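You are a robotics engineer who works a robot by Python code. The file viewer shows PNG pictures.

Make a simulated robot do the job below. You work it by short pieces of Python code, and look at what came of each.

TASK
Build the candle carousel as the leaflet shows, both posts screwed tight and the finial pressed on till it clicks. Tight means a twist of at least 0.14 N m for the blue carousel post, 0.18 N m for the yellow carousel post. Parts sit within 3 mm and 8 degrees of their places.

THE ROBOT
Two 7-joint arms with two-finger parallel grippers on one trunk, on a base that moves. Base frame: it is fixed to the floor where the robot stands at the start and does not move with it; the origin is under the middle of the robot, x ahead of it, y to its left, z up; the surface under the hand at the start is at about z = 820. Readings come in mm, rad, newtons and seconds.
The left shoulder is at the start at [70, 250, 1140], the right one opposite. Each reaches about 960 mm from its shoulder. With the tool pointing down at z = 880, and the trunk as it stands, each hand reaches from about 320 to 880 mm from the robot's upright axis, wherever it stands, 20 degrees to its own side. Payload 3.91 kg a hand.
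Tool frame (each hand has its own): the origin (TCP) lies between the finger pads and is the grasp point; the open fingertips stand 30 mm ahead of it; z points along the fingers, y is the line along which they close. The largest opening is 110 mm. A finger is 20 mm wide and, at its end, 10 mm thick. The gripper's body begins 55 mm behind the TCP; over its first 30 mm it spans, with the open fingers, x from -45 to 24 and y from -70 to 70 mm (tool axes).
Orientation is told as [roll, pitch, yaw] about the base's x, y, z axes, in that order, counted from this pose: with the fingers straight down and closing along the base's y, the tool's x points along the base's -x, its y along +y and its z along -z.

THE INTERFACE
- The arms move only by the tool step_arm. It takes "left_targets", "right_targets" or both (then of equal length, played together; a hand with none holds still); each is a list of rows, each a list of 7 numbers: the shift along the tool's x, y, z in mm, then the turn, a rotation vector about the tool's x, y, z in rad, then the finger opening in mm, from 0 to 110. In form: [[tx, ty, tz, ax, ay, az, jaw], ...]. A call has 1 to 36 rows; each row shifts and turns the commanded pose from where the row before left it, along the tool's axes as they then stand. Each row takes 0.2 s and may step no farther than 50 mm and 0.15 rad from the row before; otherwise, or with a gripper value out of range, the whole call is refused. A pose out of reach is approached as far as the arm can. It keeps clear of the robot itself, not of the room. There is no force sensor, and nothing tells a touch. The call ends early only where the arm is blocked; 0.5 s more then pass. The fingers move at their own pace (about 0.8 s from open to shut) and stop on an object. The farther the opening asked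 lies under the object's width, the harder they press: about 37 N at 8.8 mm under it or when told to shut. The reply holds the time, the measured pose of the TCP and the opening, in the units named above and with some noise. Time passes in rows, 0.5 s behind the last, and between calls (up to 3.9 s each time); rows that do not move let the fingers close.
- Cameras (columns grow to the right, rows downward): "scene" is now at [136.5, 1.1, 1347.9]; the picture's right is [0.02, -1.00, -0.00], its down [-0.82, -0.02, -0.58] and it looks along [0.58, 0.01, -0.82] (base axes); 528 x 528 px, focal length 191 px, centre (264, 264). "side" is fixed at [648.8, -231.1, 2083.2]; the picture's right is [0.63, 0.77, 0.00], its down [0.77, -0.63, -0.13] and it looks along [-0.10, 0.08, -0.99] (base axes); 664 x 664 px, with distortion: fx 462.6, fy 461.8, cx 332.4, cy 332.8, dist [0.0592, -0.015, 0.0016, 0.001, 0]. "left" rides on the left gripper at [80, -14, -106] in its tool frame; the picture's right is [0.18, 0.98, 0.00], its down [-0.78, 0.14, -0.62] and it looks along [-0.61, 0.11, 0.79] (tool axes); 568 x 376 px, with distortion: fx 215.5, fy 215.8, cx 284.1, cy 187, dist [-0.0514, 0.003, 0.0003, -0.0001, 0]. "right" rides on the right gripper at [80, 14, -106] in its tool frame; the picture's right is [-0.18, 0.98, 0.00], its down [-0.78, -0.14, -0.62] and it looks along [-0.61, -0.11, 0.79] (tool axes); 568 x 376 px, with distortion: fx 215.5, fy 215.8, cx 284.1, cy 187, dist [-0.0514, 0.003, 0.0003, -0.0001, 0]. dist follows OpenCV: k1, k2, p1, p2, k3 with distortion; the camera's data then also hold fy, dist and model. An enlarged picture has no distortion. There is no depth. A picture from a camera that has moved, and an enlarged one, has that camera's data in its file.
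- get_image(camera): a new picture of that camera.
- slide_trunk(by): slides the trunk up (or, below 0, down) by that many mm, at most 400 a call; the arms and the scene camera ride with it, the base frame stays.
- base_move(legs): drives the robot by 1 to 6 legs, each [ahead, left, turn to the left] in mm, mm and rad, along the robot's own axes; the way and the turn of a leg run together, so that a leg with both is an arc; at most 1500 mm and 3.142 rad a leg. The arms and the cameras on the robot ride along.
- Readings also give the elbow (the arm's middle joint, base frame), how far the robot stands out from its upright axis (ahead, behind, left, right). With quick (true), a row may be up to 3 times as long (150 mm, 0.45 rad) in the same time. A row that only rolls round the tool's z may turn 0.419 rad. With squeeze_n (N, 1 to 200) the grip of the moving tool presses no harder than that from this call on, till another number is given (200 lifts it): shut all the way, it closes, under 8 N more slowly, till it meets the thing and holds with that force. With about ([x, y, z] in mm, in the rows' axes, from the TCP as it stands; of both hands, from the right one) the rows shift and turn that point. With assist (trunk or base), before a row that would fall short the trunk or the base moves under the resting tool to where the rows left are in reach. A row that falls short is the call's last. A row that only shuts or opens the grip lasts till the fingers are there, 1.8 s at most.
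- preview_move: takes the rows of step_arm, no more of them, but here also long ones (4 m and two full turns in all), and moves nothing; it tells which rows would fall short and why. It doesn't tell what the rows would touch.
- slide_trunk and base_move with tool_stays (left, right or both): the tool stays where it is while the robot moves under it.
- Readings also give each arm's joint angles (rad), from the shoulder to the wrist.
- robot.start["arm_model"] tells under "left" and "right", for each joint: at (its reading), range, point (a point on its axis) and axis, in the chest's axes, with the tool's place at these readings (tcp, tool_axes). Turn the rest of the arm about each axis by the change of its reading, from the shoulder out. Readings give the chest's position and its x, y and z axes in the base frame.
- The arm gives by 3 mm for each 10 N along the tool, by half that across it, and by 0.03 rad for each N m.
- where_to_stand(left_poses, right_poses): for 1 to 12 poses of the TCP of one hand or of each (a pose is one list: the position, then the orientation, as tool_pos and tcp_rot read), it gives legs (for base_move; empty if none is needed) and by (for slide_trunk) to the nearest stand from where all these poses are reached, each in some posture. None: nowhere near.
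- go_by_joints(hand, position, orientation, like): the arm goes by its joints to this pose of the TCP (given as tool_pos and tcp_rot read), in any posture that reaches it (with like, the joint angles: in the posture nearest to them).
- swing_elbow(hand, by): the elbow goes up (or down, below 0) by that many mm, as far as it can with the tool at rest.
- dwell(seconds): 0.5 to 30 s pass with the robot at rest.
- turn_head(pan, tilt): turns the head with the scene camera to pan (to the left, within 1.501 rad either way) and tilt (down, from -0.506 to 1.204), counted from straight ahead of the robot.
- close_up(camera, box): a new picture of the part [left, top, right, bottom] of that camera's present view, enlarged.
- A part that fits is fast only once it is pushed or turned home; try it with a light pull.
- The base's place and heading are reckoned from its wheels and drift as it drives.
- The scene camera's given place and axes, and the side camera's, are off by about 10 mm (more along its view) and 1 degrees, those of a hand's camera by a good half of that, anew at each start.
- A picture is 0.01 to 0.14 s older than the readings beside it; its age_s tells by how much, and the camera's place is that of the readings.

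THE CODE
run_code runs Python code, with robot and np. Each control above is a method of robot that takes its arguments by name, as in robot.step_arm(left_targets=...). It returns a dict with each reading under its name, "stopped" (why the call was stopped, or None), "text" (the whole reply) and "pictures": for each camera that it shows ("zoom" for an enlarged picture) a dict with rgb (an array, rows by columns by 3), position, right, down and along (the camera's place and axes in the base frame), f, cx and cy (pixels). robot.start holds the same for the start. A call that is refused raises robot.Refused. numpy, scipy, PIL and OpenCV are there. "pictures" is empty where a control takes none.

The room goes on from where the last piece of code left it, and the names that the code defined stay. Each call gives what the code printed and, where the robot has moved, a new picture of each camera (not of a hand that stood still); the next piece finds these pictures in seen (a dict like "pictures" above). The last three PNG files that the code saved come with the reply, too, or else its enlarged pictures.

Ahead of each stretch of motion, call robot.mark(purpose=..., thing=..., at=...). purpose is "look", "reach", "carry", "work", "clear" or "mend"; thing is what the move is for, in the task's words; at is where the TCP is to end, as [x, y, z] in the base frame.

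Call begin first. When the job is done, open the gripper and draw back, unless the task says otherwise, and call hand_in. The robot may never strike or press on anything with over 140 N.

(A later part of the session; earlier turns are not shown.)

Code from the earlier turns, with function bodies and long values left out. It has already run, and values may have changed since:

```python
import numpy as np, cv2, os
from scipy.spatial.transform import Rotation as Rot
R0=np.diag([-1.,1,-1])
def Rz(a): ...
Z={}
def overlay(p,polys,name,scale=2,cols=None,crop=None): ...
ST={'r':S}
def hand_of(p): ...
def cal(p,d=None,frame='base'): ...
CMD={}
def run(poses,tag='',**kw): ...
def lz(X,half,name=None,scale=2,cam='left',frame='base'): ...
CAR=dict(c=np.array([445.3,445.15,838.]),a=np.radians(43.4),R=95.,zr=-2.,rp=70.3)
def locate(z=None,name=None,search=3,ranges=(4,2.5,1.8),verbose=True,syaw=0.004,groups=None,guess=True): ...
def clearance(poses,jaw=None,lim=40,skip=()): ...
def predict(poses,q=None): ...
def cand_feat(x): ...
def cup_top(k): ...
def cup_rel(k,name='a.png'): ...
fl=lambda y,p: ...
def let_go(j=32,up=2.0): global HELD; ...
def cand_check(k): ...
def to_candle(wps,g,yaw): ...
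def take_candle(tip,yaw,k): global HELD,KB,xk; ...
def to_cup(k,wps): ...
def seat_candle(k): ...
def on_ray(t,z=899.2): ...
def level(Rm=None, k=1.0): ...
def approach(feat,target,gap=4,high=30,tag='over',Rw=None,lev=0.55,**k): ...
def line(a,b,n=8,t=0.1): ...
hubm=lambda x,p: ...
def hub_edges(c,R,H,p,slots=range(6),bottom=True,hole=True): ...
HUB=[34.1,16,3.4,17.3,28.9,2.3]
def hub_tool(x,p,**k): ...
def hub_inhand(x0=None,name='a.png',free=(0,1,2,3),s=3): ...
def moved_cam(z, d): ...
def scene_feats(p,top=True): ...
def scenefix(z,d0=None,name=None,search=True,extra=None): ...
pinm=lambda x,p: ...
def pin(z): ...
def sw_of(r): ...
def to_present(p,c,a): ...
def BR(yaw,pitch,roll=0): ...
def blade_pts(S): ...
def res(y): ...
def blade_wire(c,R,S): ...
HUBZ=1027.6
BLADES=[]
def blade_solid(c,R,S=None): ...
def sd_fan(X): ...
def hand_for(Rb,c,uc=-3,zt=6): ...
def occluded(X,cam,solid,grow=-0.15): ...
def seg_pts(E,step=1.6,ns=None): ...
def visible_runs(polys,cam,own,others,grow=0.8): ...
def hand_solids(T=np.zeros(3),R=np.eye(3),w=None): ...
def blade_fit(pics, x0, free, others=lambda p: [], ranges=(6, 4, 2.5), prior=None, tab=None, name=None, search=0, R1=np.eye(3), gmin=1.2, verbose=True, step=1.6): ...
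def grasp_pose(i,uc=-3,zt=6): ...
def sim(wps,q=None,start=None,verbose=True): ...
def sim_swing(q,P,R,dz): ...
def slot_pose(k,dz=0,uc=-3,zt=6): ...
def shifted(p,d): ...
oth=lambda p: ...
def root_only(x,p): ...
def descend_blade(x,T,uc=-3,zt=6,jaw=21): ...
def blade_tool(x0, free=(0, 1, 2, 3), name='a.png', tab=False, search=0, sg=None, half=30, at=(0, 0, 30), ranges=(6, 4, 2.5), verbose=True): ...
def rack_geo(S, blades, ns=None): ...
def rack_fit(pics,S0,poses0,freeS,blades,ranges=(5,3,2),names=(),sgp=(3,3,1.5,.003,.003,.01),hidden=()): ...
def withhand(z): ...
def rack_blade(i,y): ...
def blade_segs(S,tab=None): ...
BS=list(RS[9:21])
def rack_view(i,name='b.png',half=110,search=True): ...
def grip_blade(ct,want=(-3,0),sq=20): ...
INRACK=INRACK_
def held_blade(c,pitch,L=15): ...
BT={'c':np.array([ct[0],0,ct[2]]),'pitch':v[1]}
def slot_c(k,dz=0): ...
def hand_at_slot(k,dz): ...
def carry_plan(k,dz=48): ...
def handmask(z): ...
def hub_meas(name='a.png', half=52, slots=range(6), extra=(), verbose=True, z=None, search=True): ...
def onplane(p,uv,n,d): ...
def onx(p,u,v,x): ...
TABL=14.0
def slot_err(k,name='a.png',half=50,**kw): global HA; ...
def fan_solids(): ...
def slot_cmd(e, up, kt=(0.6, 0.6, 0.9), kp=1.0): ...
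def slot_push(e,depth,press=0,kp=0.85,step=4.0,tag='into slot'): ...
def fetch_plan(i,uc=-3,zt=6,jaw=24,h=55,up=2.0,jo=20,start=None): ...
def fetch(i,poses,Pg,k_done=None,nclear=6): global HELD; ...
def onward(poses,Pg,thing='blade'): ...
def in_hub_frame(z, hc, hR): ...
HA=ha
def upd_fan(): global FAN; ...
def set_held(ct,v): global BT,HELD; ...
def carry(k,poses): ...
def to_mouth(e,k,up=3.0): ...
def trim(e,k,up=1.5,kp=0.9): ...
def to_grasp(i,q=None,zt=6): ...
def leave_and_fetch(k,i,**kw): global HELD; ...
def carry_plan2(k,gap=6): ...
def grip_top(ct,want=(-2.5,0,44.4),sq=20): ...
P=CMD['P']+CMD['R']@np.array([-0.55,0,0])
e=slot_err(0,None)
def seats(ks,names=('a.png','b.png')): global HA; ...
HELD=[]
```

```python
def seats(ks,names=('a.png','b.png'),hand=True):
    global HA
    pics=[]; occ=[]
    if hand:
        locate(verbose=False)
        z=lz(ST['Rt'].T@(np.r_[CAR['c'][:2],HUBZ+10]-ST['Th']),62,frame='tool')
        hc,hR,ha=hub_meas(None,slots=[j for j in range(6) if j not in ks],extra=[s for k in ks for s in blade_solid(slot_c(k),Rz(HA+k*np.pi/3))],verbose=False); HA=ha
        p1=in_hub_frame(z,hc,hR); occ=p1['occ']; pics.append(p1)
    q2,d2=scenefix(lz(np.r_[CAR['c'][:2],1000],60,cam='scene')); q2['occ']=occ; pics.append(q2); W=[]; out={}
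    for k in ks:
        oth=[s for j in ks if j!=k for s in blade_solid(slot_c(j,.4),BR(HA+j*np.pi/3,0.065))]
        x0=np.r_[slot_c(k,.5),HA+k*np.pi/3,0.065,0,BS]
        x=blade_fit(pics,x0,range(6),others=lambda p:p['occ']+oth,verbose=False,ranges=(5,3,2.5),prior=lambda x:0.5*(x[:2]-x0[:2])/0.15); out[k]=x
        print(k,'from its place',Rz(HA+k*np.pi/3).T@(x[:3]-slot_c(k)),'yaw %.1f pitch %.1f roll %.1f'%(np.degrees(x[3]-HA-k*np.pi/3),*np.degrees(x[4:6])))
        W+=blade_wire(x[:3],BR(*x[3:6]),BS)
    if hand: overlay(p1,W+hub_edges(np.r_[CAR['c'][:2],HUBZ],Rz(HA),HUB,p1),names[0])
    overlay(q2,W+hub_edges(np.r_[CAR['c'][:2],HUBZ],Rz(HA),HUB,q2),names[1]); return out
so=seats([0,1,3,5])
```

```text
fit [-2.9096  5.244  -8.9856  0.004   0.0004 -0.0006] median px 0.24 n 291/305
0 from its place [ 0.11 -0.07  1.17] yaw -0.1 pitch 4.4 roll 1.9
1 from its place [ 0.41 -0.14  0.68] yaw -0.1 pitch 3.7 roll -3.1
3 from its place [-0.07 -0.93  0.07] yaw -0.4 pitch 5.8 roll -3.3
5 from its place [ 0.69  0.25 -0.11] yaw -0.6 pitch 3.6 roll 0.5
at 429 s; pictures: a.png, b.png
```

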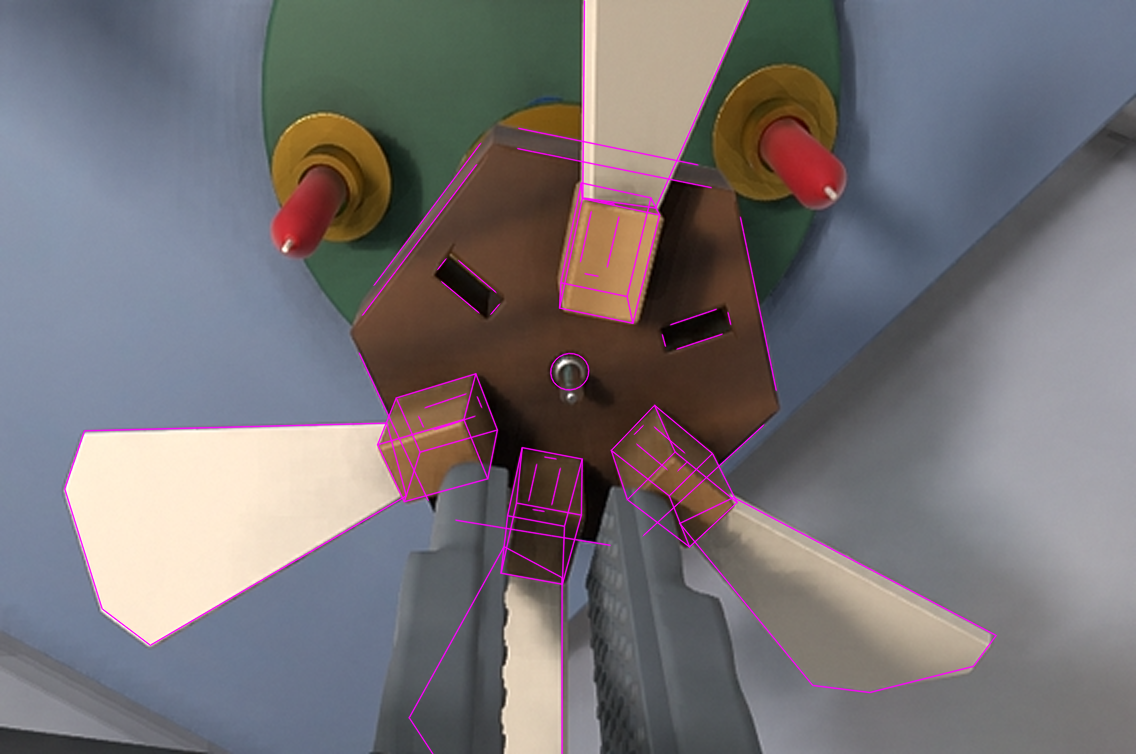

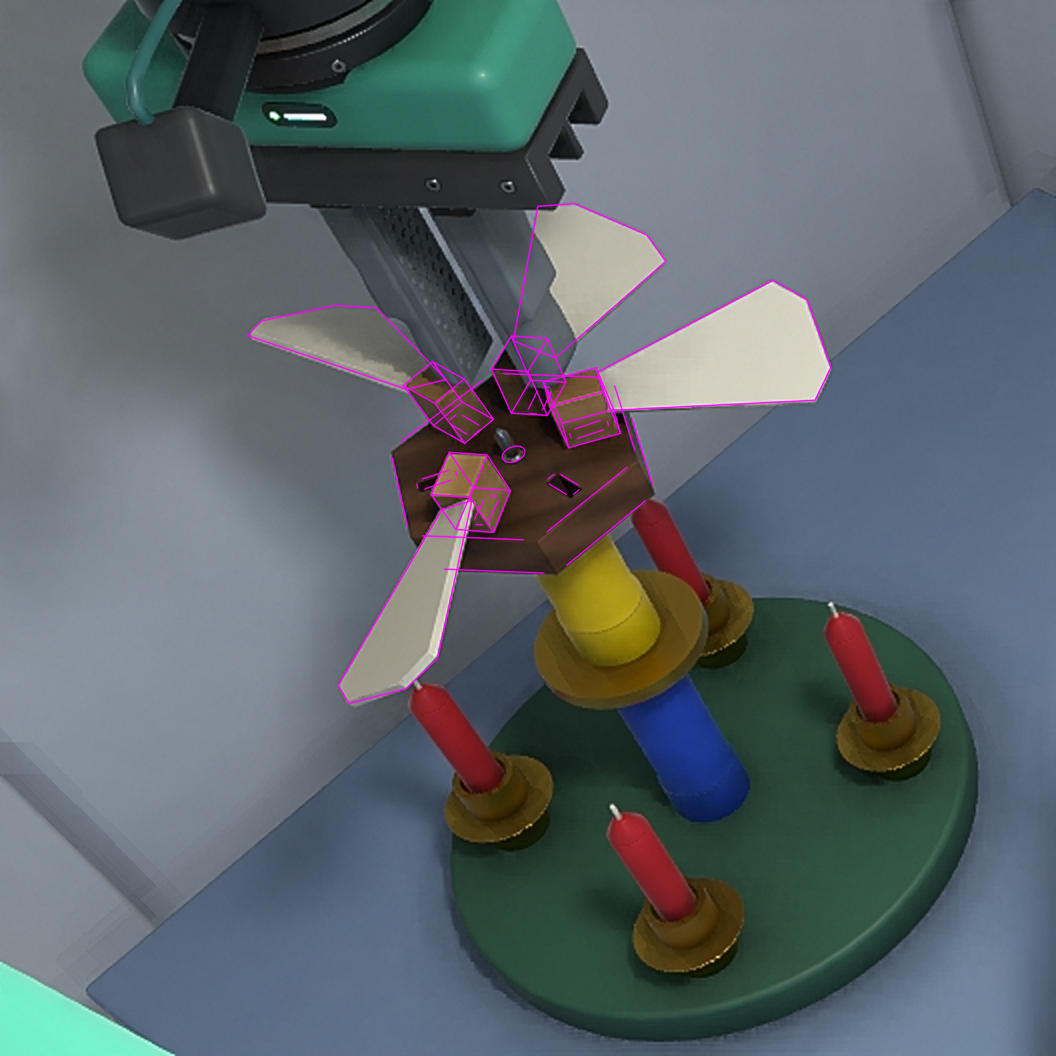

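```python
def leave_top(k,i,**kw):
    global HELD
    poses,Pg=fetch_plan(i,up=None,jo=16.5,**kw); HELD=[]; BLADES.append(k); upd_fan()
    assert clearance(poses[3:])>8; predict(poses)
    onward(poses,Pg)
ZT=15.0
leave_top(0,1,zt=ZT,h=48,jaw=22)
ct,v,c,Rb,T=rack_view(1)
zs2=lz(np.r_[CAR['c'][:2],1000],60,'c.png',cam='scene')
```

```text
clearance (23 rows): fing-fan 24@0; cam-wallB 26@17; fing-post 31@0
predict: end q [ 1.42  0.47 -2.01  1.64 -1.87  1.05  1.24] err 0.0 elbow [ 476.11  291.47 1296.  ] arm centreline to {'leaflet': 108, 'wallL': 128, 'wallB': 146, 'post': 234, 'sample': 148, 'fan': 227} q7 range -2.49 1.24
[to next] t=435.4 pos [645.8  -1.2 932. ] rot [ 0.004  0.103 -3.117] jaw 22.2 elbow [ 483.   280.9 1315.7] q [ 1.49  0.45 -2.09  1.66 -1.83  0.98  1.26] chest z 1359.0 stopped: None
   hand [644.85   0.09 932.42] rpy [ 0.0051  0.1029 -3.1188] err [ 1.67 -0.28  0.83] rot err [-0.0052  0.0036  0.0013]
  rack [645.36 240.14 840.53] tilt mrad [4.7 1.9] yaw 181.03 | blade in tool [-4.68 -0.45 91.77] turn mrad [-9.4  1.9 -5.3]
at 435 s; pictures: scene, left, side, b.png, c.png
```

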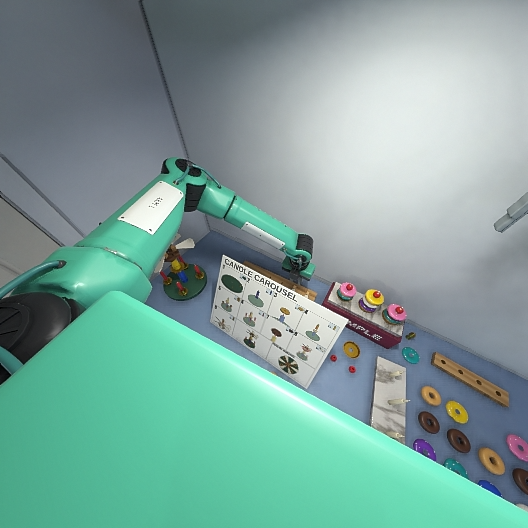

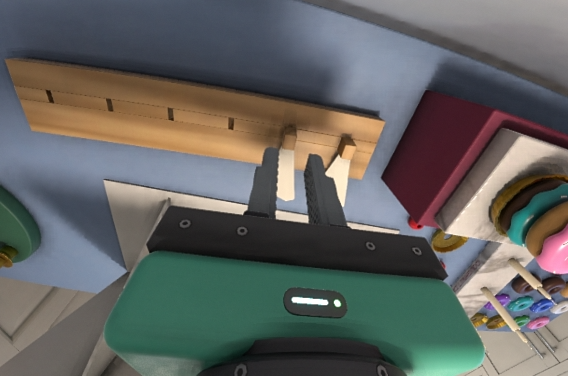

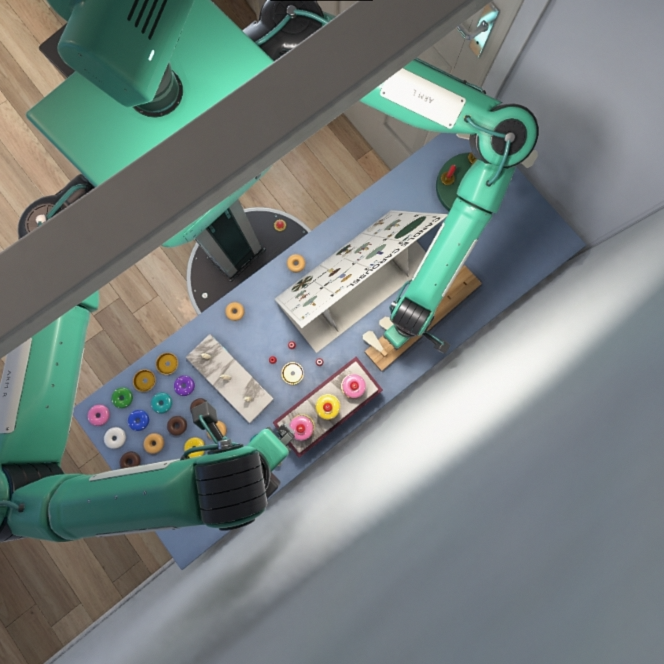

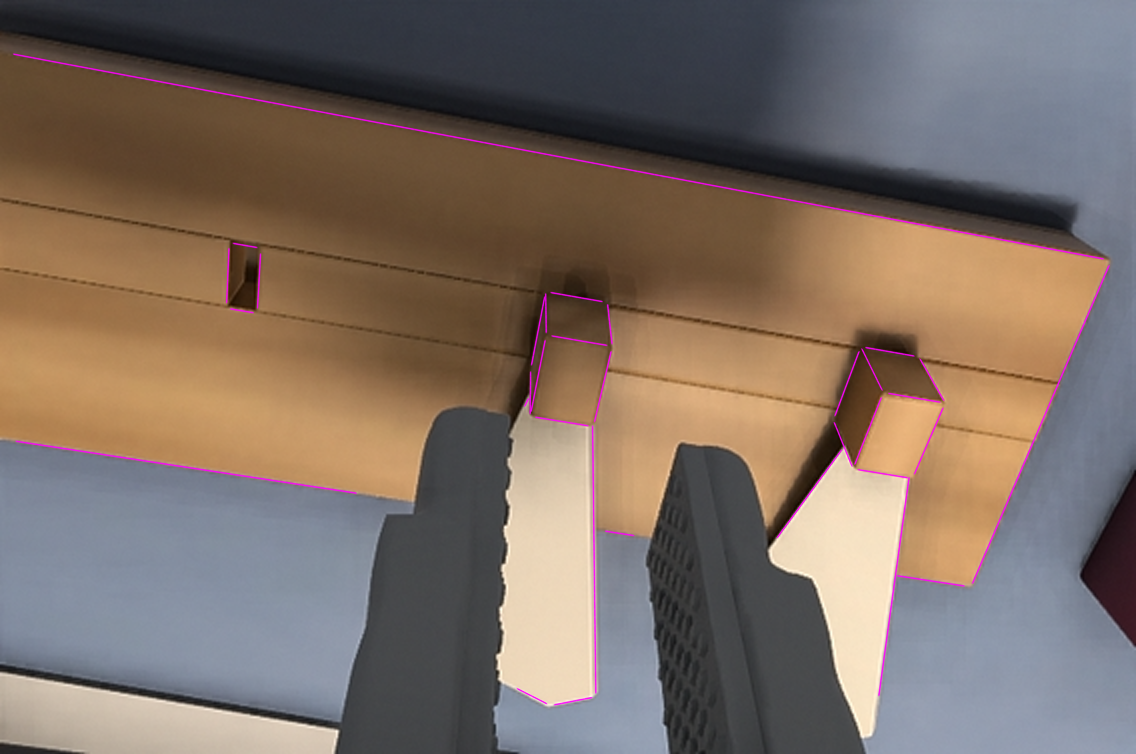

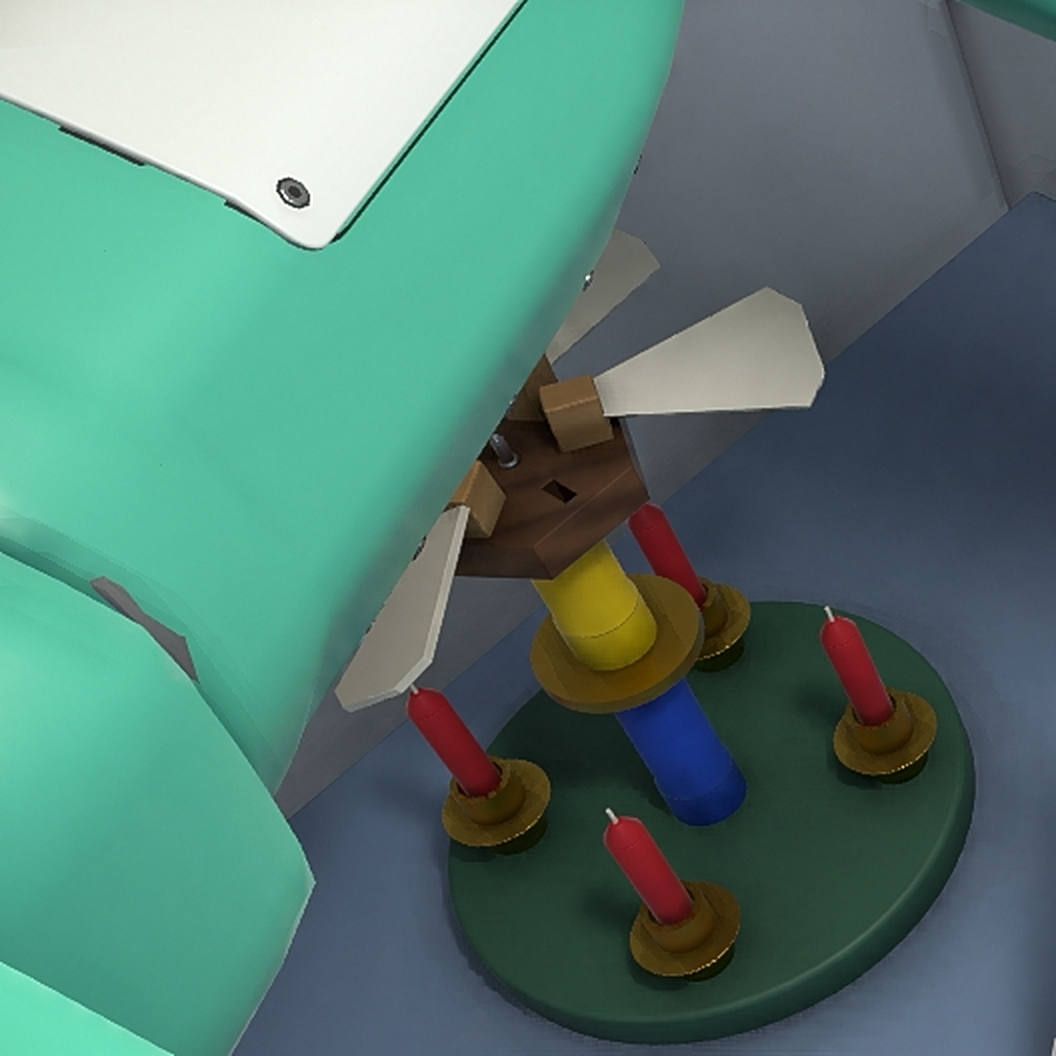

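```python
PH=[ST['p']]
descend_blade(np.r_[c+[0,0.3,-0.3],np.arctan2(Rb[1,0],Rb[0,0])],T,uc=-2.5,zt=ZT,jaw=19)
ct,v,c,Rb,T=rack_view(1); PH.append(ST['p'])
```

```text
predict: end q [ 1.41  0.41 -2.12  1.56 -1.87  0.92  1.25] err 0.0 elbow [ 486.84  268.86 1288.07] arm centreline to {'leaflet': 90, 'wallL': 346, 'wallB': 145, 'post': 306, 'sample': 129, 'fan': 269} q7 range 1.25 1.26
[at blade] t=436.8 pos [647.6  -2.5 885.2] rot [ 0.     0.109 -3.12 ] jaw 19.2 elbow [ 485.5  270.3 1288.9] q [ 1.41  0.41 -2.11  1.57 -1.89  0.94  1.27] chest z 1359.0 stopped: None
   hand [645.79  -0.8  887.14] rpy [ 0.0009  0.1104 -3.1195] err [ 0.14 -1.51  2.61] rot err [-0.0009 -0.0038  0.0045]
  rack [644.79 240.17 840.83] tilt mrad [2.  0.6] yaw 181.07 | blade in tool [-1.61 -0.98 45.62] turn mrad [-2.5 -4.4 -3.7]
at 437 s; pictures: scene, left, side, b.png
```

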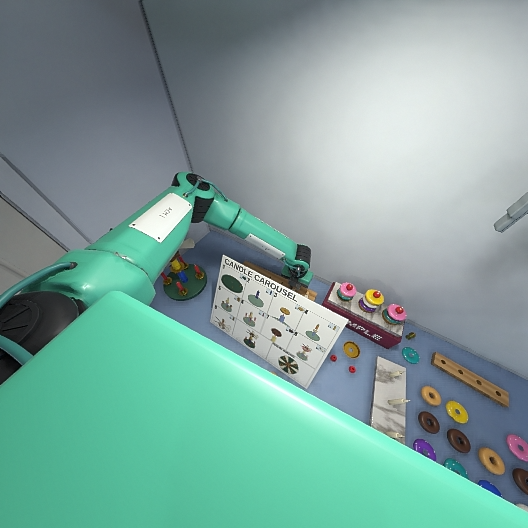

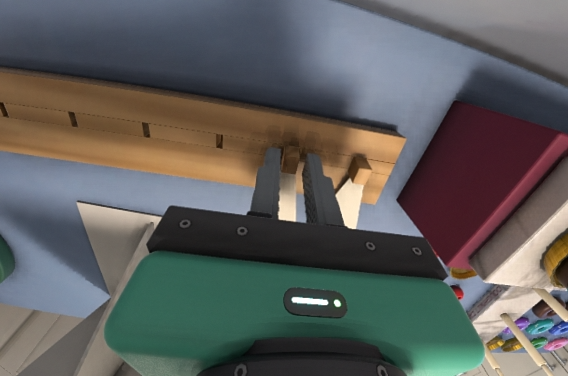

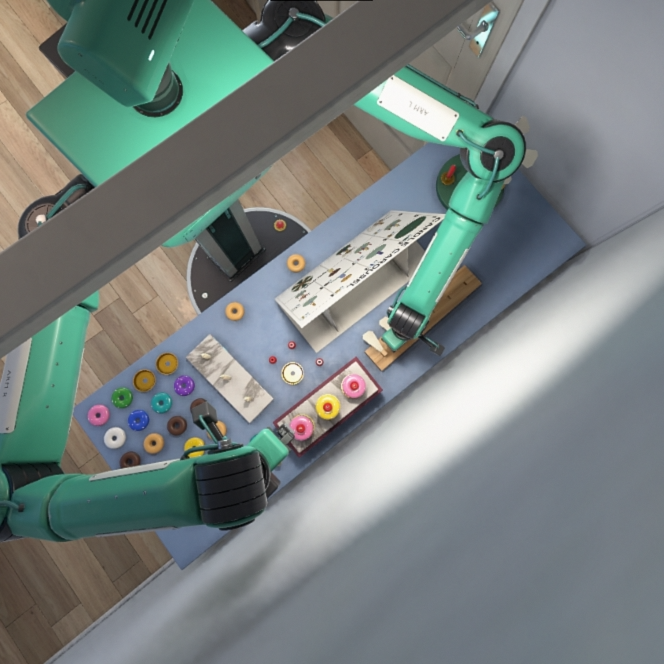

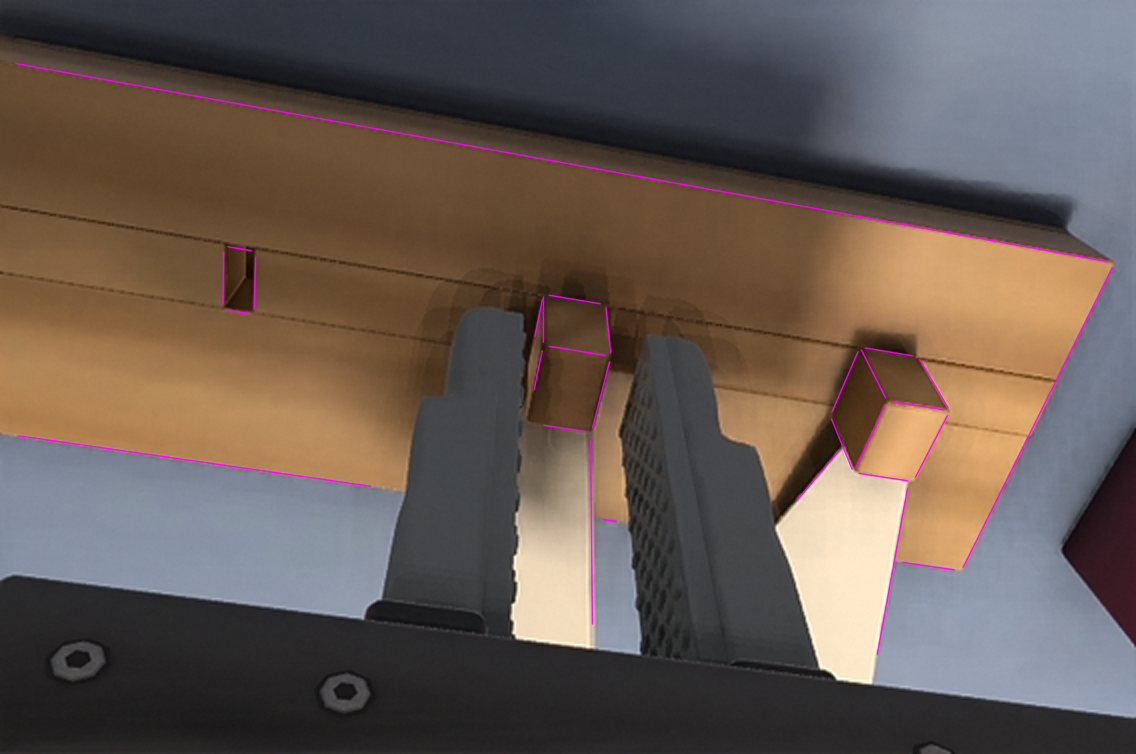

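```python
grip_top(ct,want=(-2.6,0,45.1))
ct,v,c,Rb,T=rack_view(1)
z=lz(np.array([0,0,30]),20,frame='tool'); p=cal(z,frame='tool')
overlay(p,blade_wire(ct,R0@Rot.from_rotvec(v).as_matrix(),BS),'a.png')
set_held(ct,v); INRACK.remove(1)
poses=carry_plan2(2); clearance(poses); predict(poses)
# the sample's near end, from the hand pictures taken here
zb=lz(np.array([660,-150,900.]),110,'c.png'); Z['smp1']=zb
```

```text
[grip blade] t=438.2 pos [647.6  -0.4 884.5] rot [-0.002  0.107 -3.12 ] jaw 11.3 elbow [ 481.9  269.2 1286.9] q [ 1.41  0.41 -2.11  1.56 -1.88  0.94  1.26] chest z 1359.0 stopped: None
   hand [647.04   0.37 885.11] rpy [-0.0017  0.1059 -3.1223] err [ 0.51 -1.24  1.  ] rot err [0.0017 0.0007 0.002 ]
  rack [645.33 240.75 840.15] tilt mrad [3.7 1.4] yaw 180.96 | blade in tool [-2.46 -0.29 44.58] turn mrad [-1.7 -0.6 -2.9]
clearance (25 rows): held-fan 4@24; held-post 13@24; fing-fan 16@24; fing-post 23@24; cam-wallB 25@0; held-leaflet 30@11
predict: end q [ 1.96  1.74 -2.11  1.94 -1.69  1.45 -0.43] err 0.0 elbow [  55.09  484.73 1329.93] arm centreline to {'leaflet': 91, 'wallL': 132, 'wallB': 144, 'post': 242, 'sample': 131, 'fan': 236} q7 range -0.43 1.26
at 438 s; pictures: scene, left, side, b.png, a.png, c.png
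```

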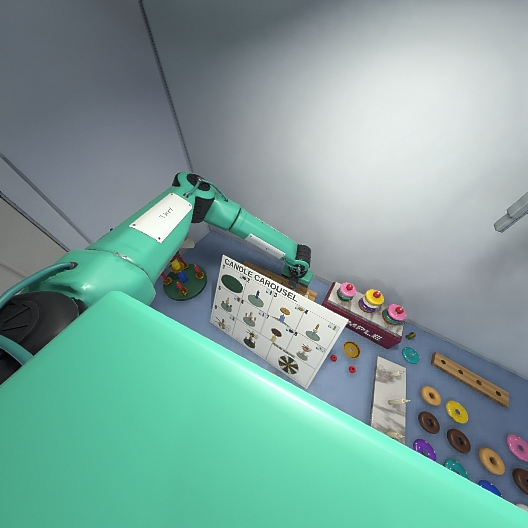

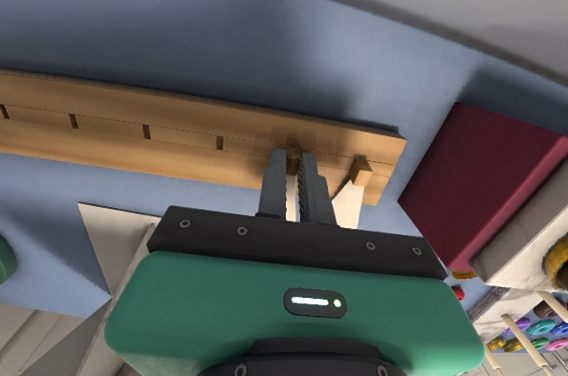

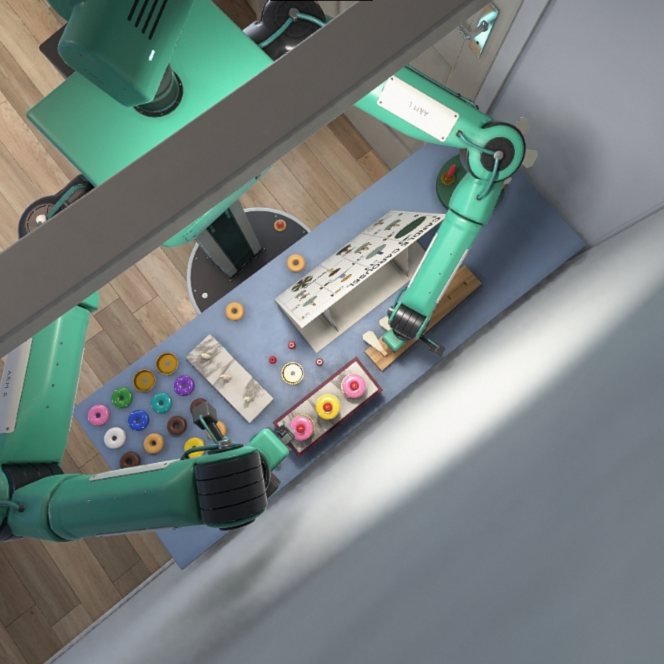

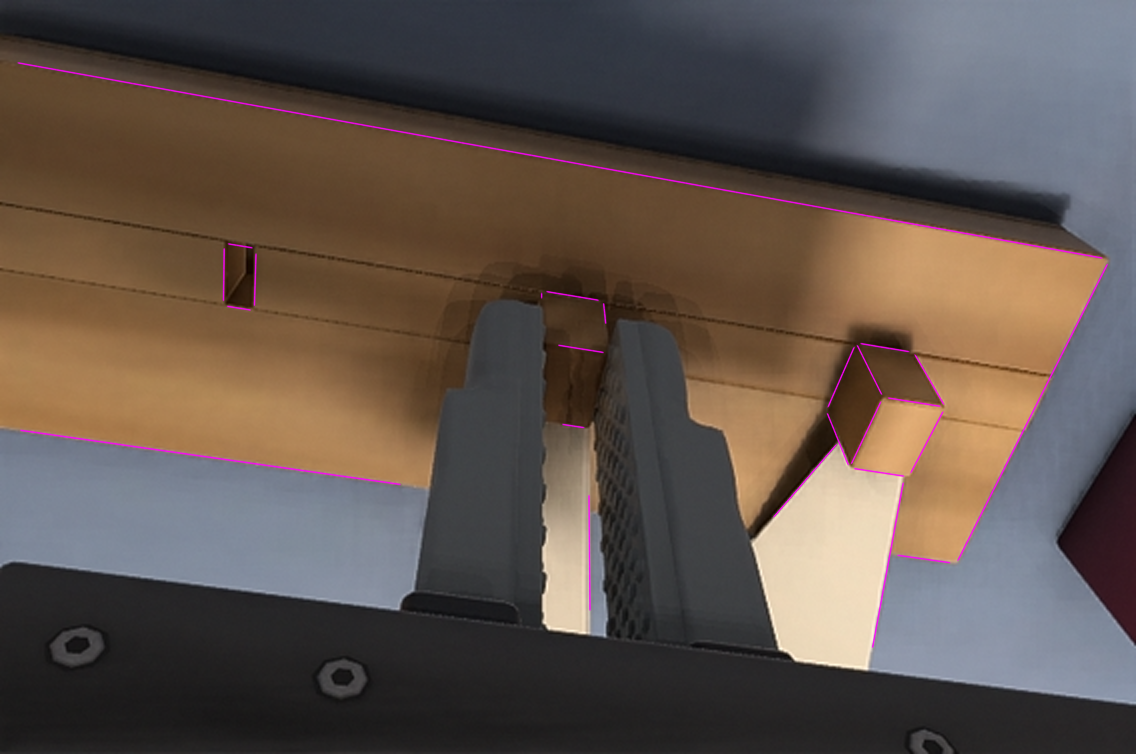

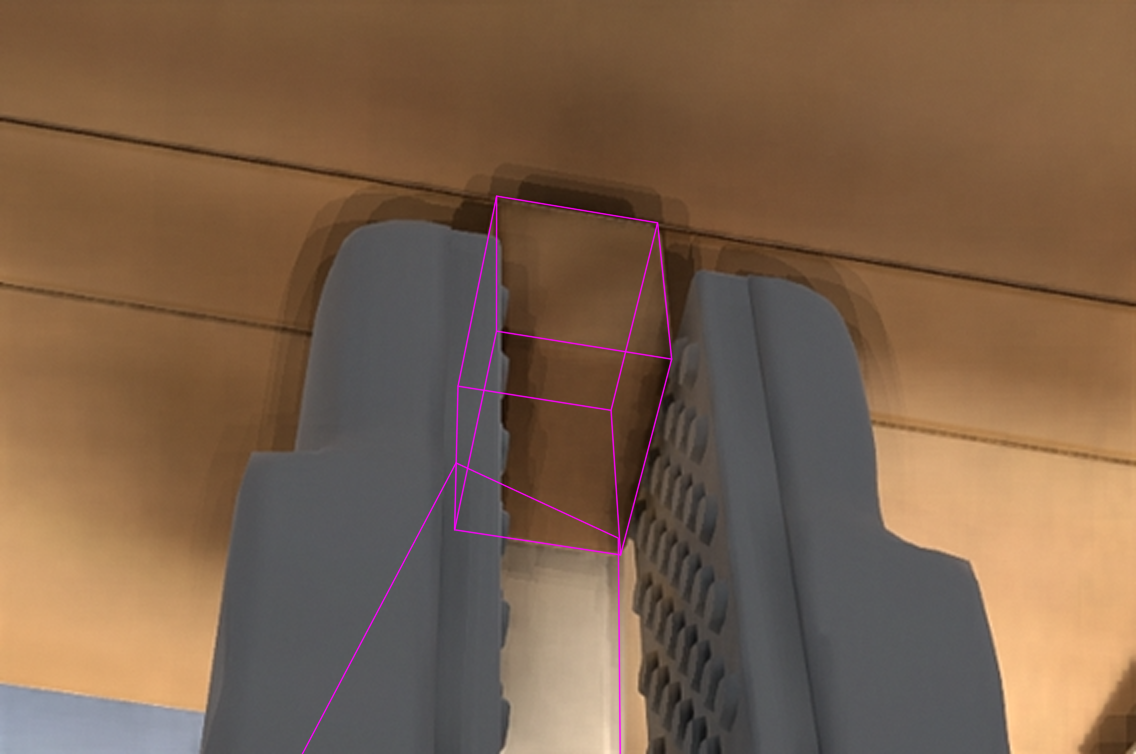

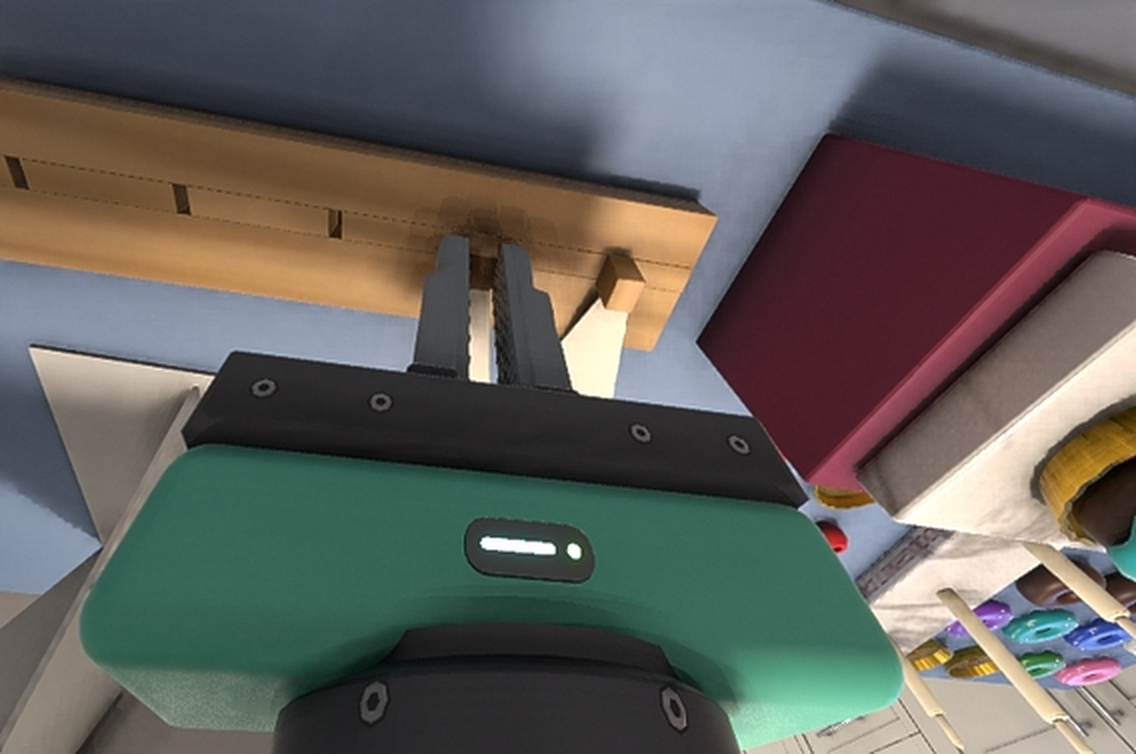

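```python
def check_held():
    z=lz(BT['c']+[0,0,0],20,frame='tool'); p=cal(z,frame='tool')
    E,sol=blade_segs(BS,(5.5,2,11.5)); Rb=R0@BR(0,BT['pitch'])
    overlay(p,[BT['c']+np.array(a)@Rb.T for a in E],'b.png')
carry(2,poses)
e=slot_err(2); check_held()
```

```text
[carry] t=443.9 pos [ 423.1  453.2 1092.7] rot [-0.001 -0.001  2.577] jaw 11.3 elbow [  55.3  485.4 1332.7] q [ 1.95  1.74 -2.1   1.95 -1.69  1.45 -0.42] chest z 1360.8 stopped: None
   hand [ 420.52  453.12 1093.37] rpy [-0.      0.0016  2.5752] err [-1.09 -2.63  0.59] rot err [-0.0005 -0.0008 -0.0015]
  true hand [ 421.03  455.99 1092.97]  minus cmd [-0.58  0.24  0.19] rot-cmd [-0.0017 -0.0012  0.0017] | fit z 838.38 tilt 0.0012 0.0004
fit [19.7303 -1.8274 64.8205 -2.0923  0.0013 -0.0031] median px 0.06 n 71/140
  hub in tool [19.73 -1.83 64.82] vs locate [-0.43 -0.54 -0.6 ] HA 27.86
  tab tip from slot (out, side, up) [-0.88  1.77  6.17] turn mrad [ 1.3  2.5 -2.1]
at 444 s; pictures: scene, left, side, a.png, b.png
```

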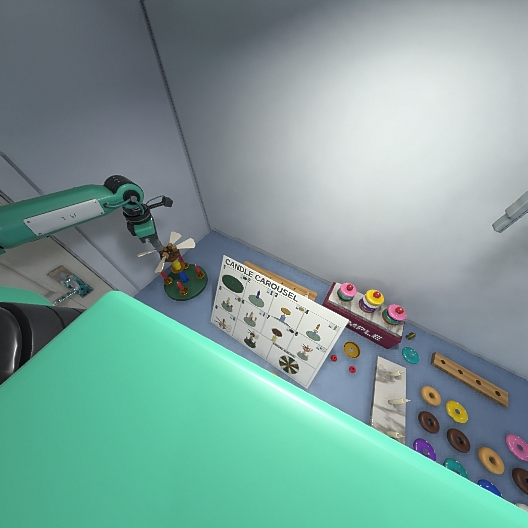

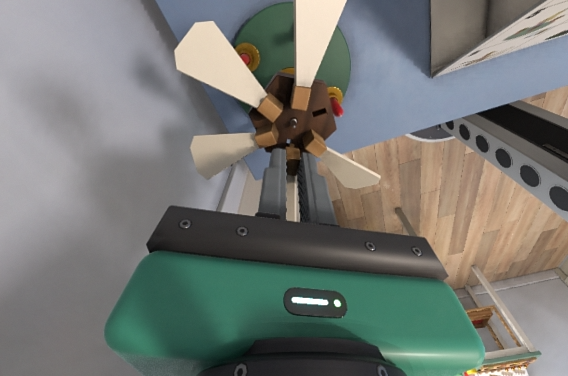

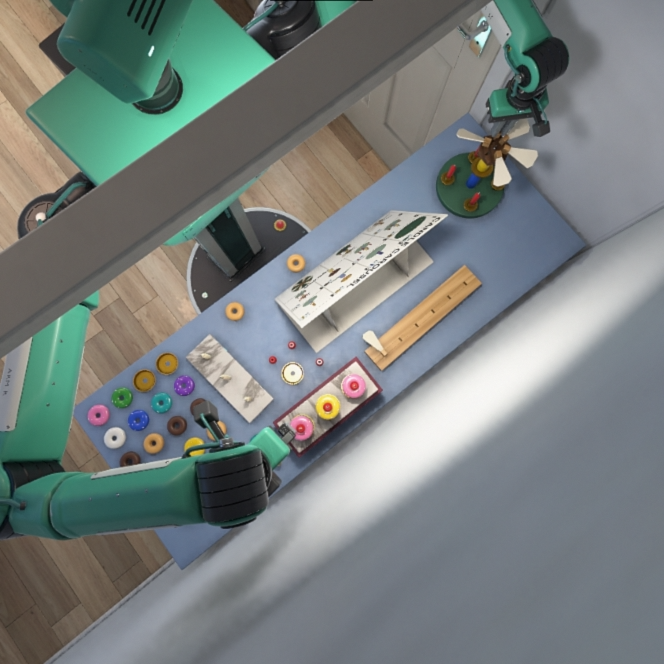

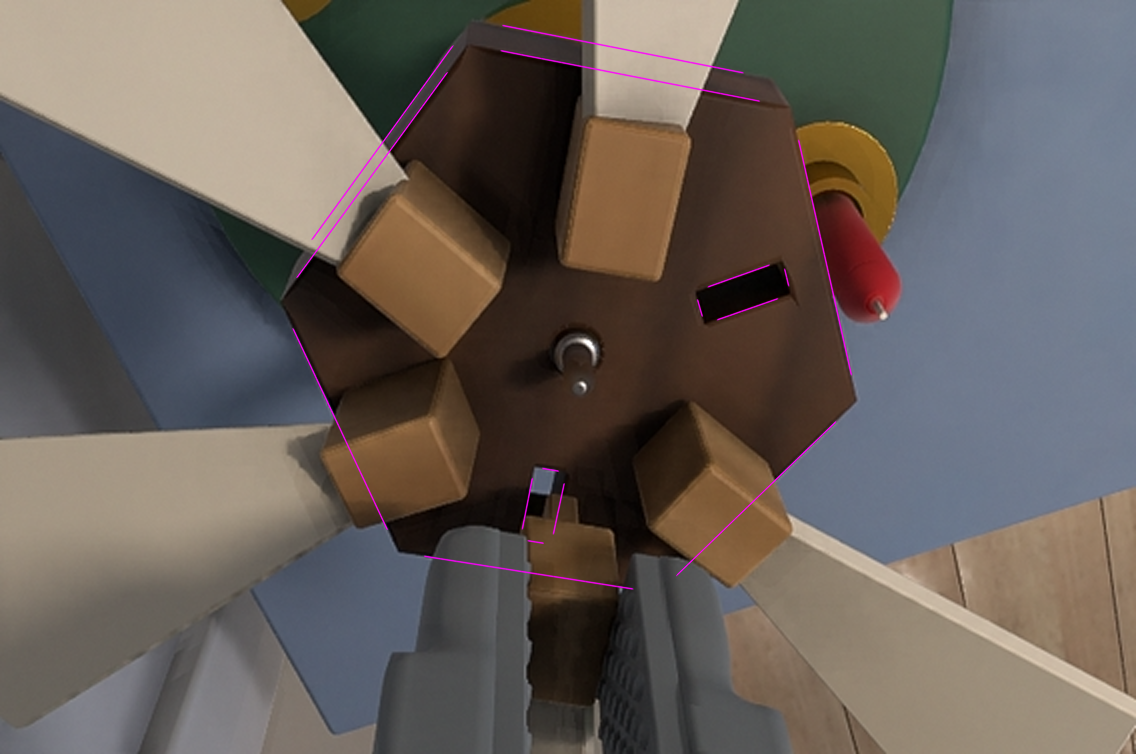

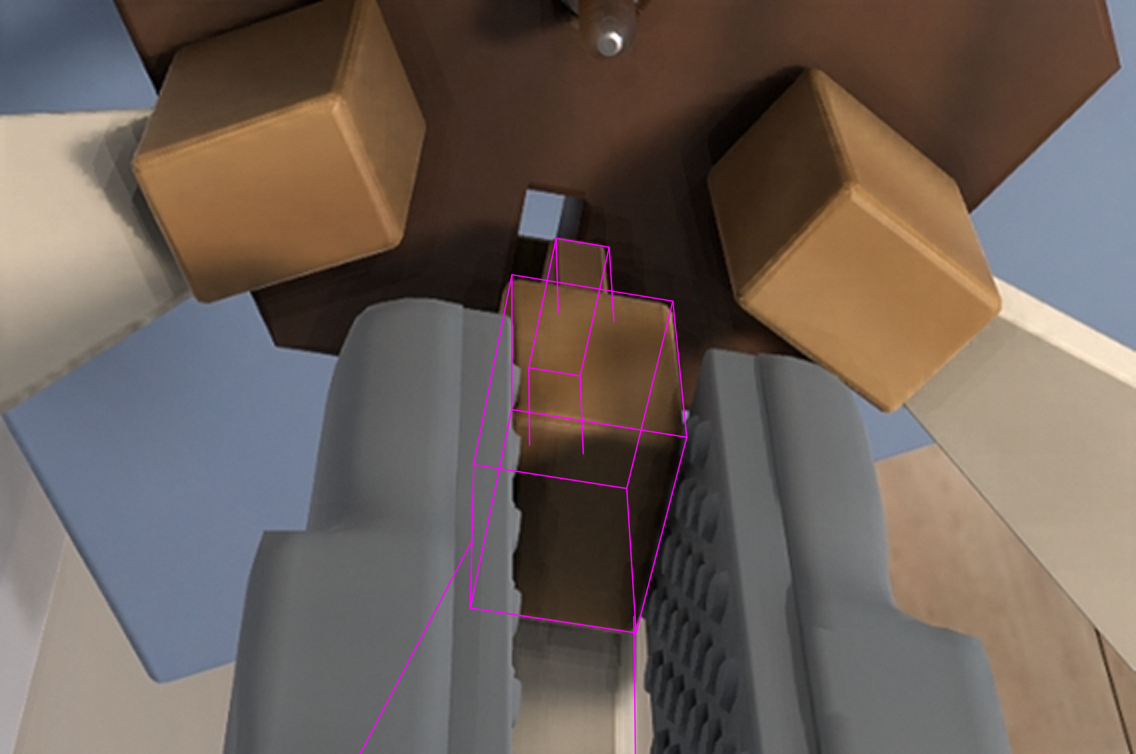

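```python
def fixtip(e,dy=-0.15): e['o'][1]+=dy; e['tip']=e['tip']+[0,dy,0]; return e
e=trim(fixtip(e),2,1.8); check_held()
```

```text
[mouth] t=444.6 pos [ 422.5  455.1 1089.2] rot [ 0.001 -0.001  2.577] jaw 11.3 elbow [  55.3  485.4 1332.7] q [ 1.94  1.74 -2.1   1.94 -1.69  1.43 -0.42] chest z 1360.8 stopped: None
   hand [ 421.99  455.52 1088.91] rpy [ 0.0015 -0.0011  2.5755] err [ 0.25 -1.86  0.49] rot err [-0.0011  0.0018 -0.0029]
  true hand [ 421.77  458.11 1089.26]  minus cmd [0.03 0.73 0.84] rot-cmd [-0.0025  0.0021  0.0002] | fit z 837.64 tilt 0.0014 -0.0003
fit [20.8724  0.0736 60.5343 -2.0914  0.0023 -0.0005] median px 0.02 n 65/140
  hub in tool [20.87  0.07 60.53] vs locate [ 0.01 -0.71 -1.11] HA 27.92
  tab tip from slot (out, side, up) [ 0.24 -0.15  1.94] turn mrad [ 2.3 -0.2 -3. ]
at 445 s; pictures: scene, left, side, a.png, b.png
```

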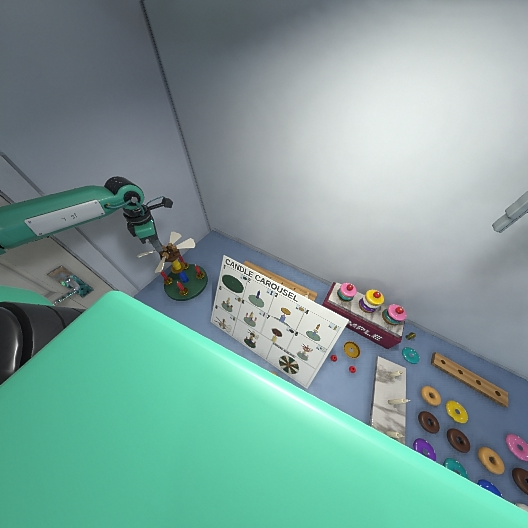

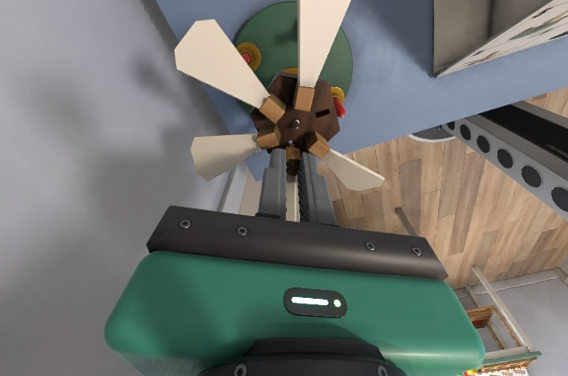

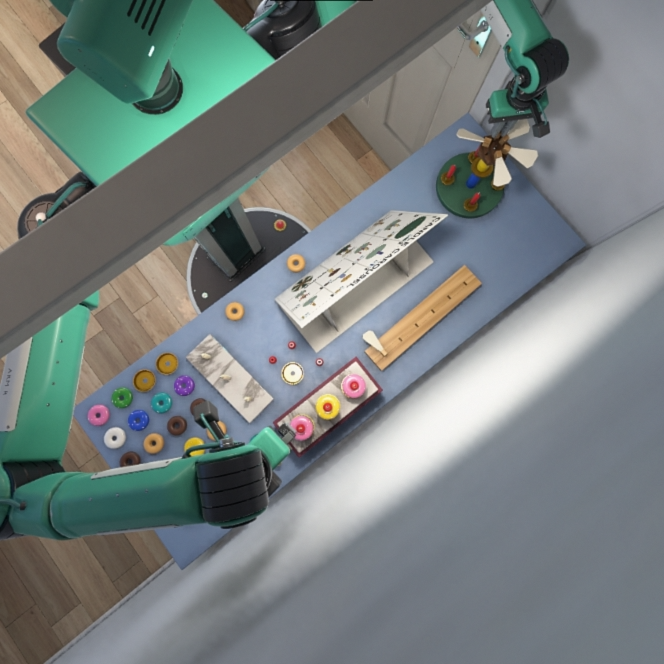

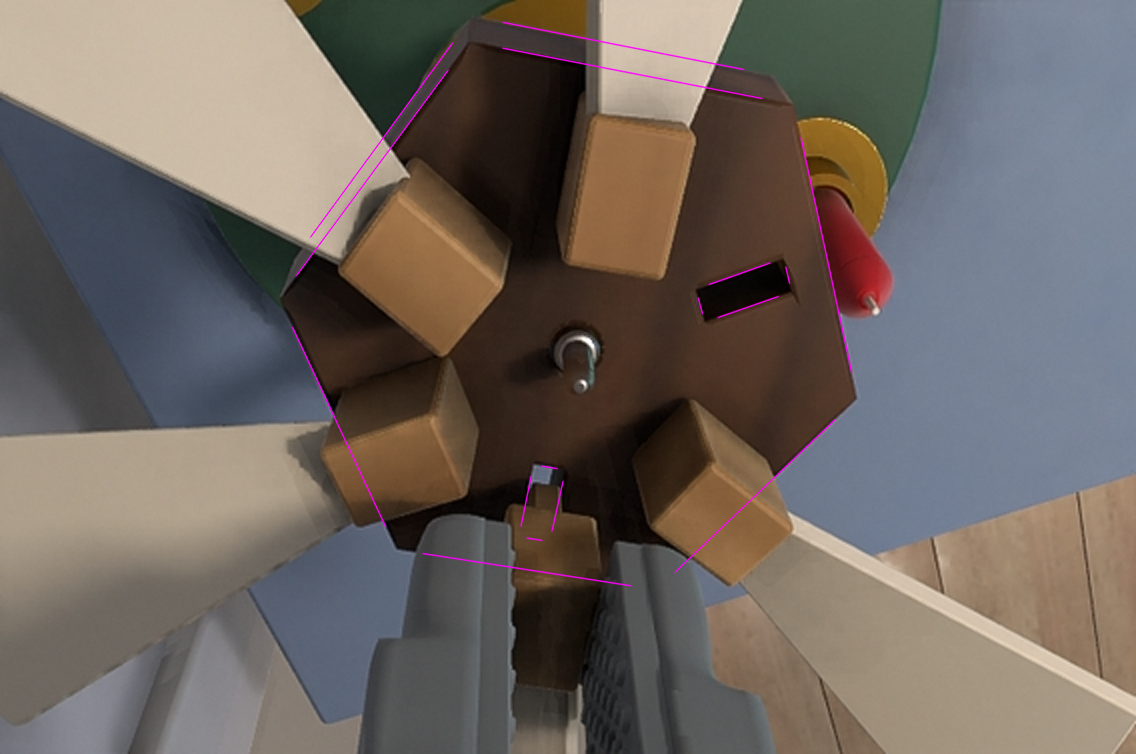

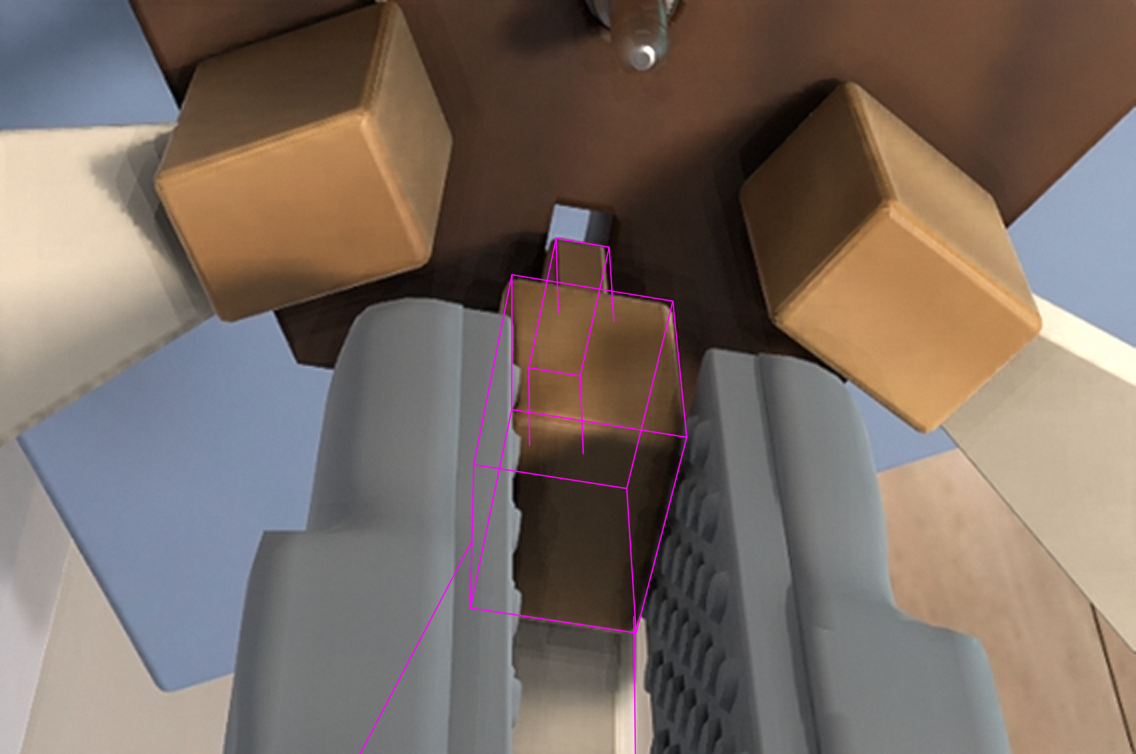

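```python
robot.mark(purpose='work',thing='blade',at=[float(a) for a in CMD['P']+[0,0,-9.7]])
e=fixtip(e); e['tip']=e['tip']+[-0.1,0,0]
slot_push(e,TABL-(20.8-(BT['c'][2]-30)),0,step=3.2,kp=0.7)
locate(); e=slot_err(2)
z=lz(BT['c']+[0,0,-5],20,'b.png',frame='tool')
```

```text
[into slot] t=445.7 pos [ 423.3  455.2 1080.6] rot [-0.001 -0.001  2.577] jaw 11.3 elbow [  55.6  486.1 1336.3] q [ 1.93  1.74 -2.12  1.94 -1.7   1.41 -0.42] chest z 1360.8 stopped: None
   hand [ 422.72  456.19 1080.27] rpy [-0.0003  0.0016  2.576 ] err [ 0.88 -0.85  1.58] rot err [-0.0016 -0.001  -0.004 ]
  true hand [ 421.04  457.87 1079.94]  minus cmd [-0.8   0.84  1.25] rot-cmd [-0.0029  0.     -0.0002] | fit z 838.33 tilt 0.0013 -0.0010
fit [20.8648 -0.3275 51.9029 -2.1044  0.0012 -0.0027] median px 0.02 n 63/140
  hub in tool [20.86 -0.33 51.9 ] vs locate [-0.38 -0.64 -0.47] HA 27.23
  tab tip from slot (out, side, up) [ 0.21  0.57 -6.74] turn mrad [ 1.2  2.1 10. ]
at 446 s; pictures: scene, left, side, a.png, b.png
```

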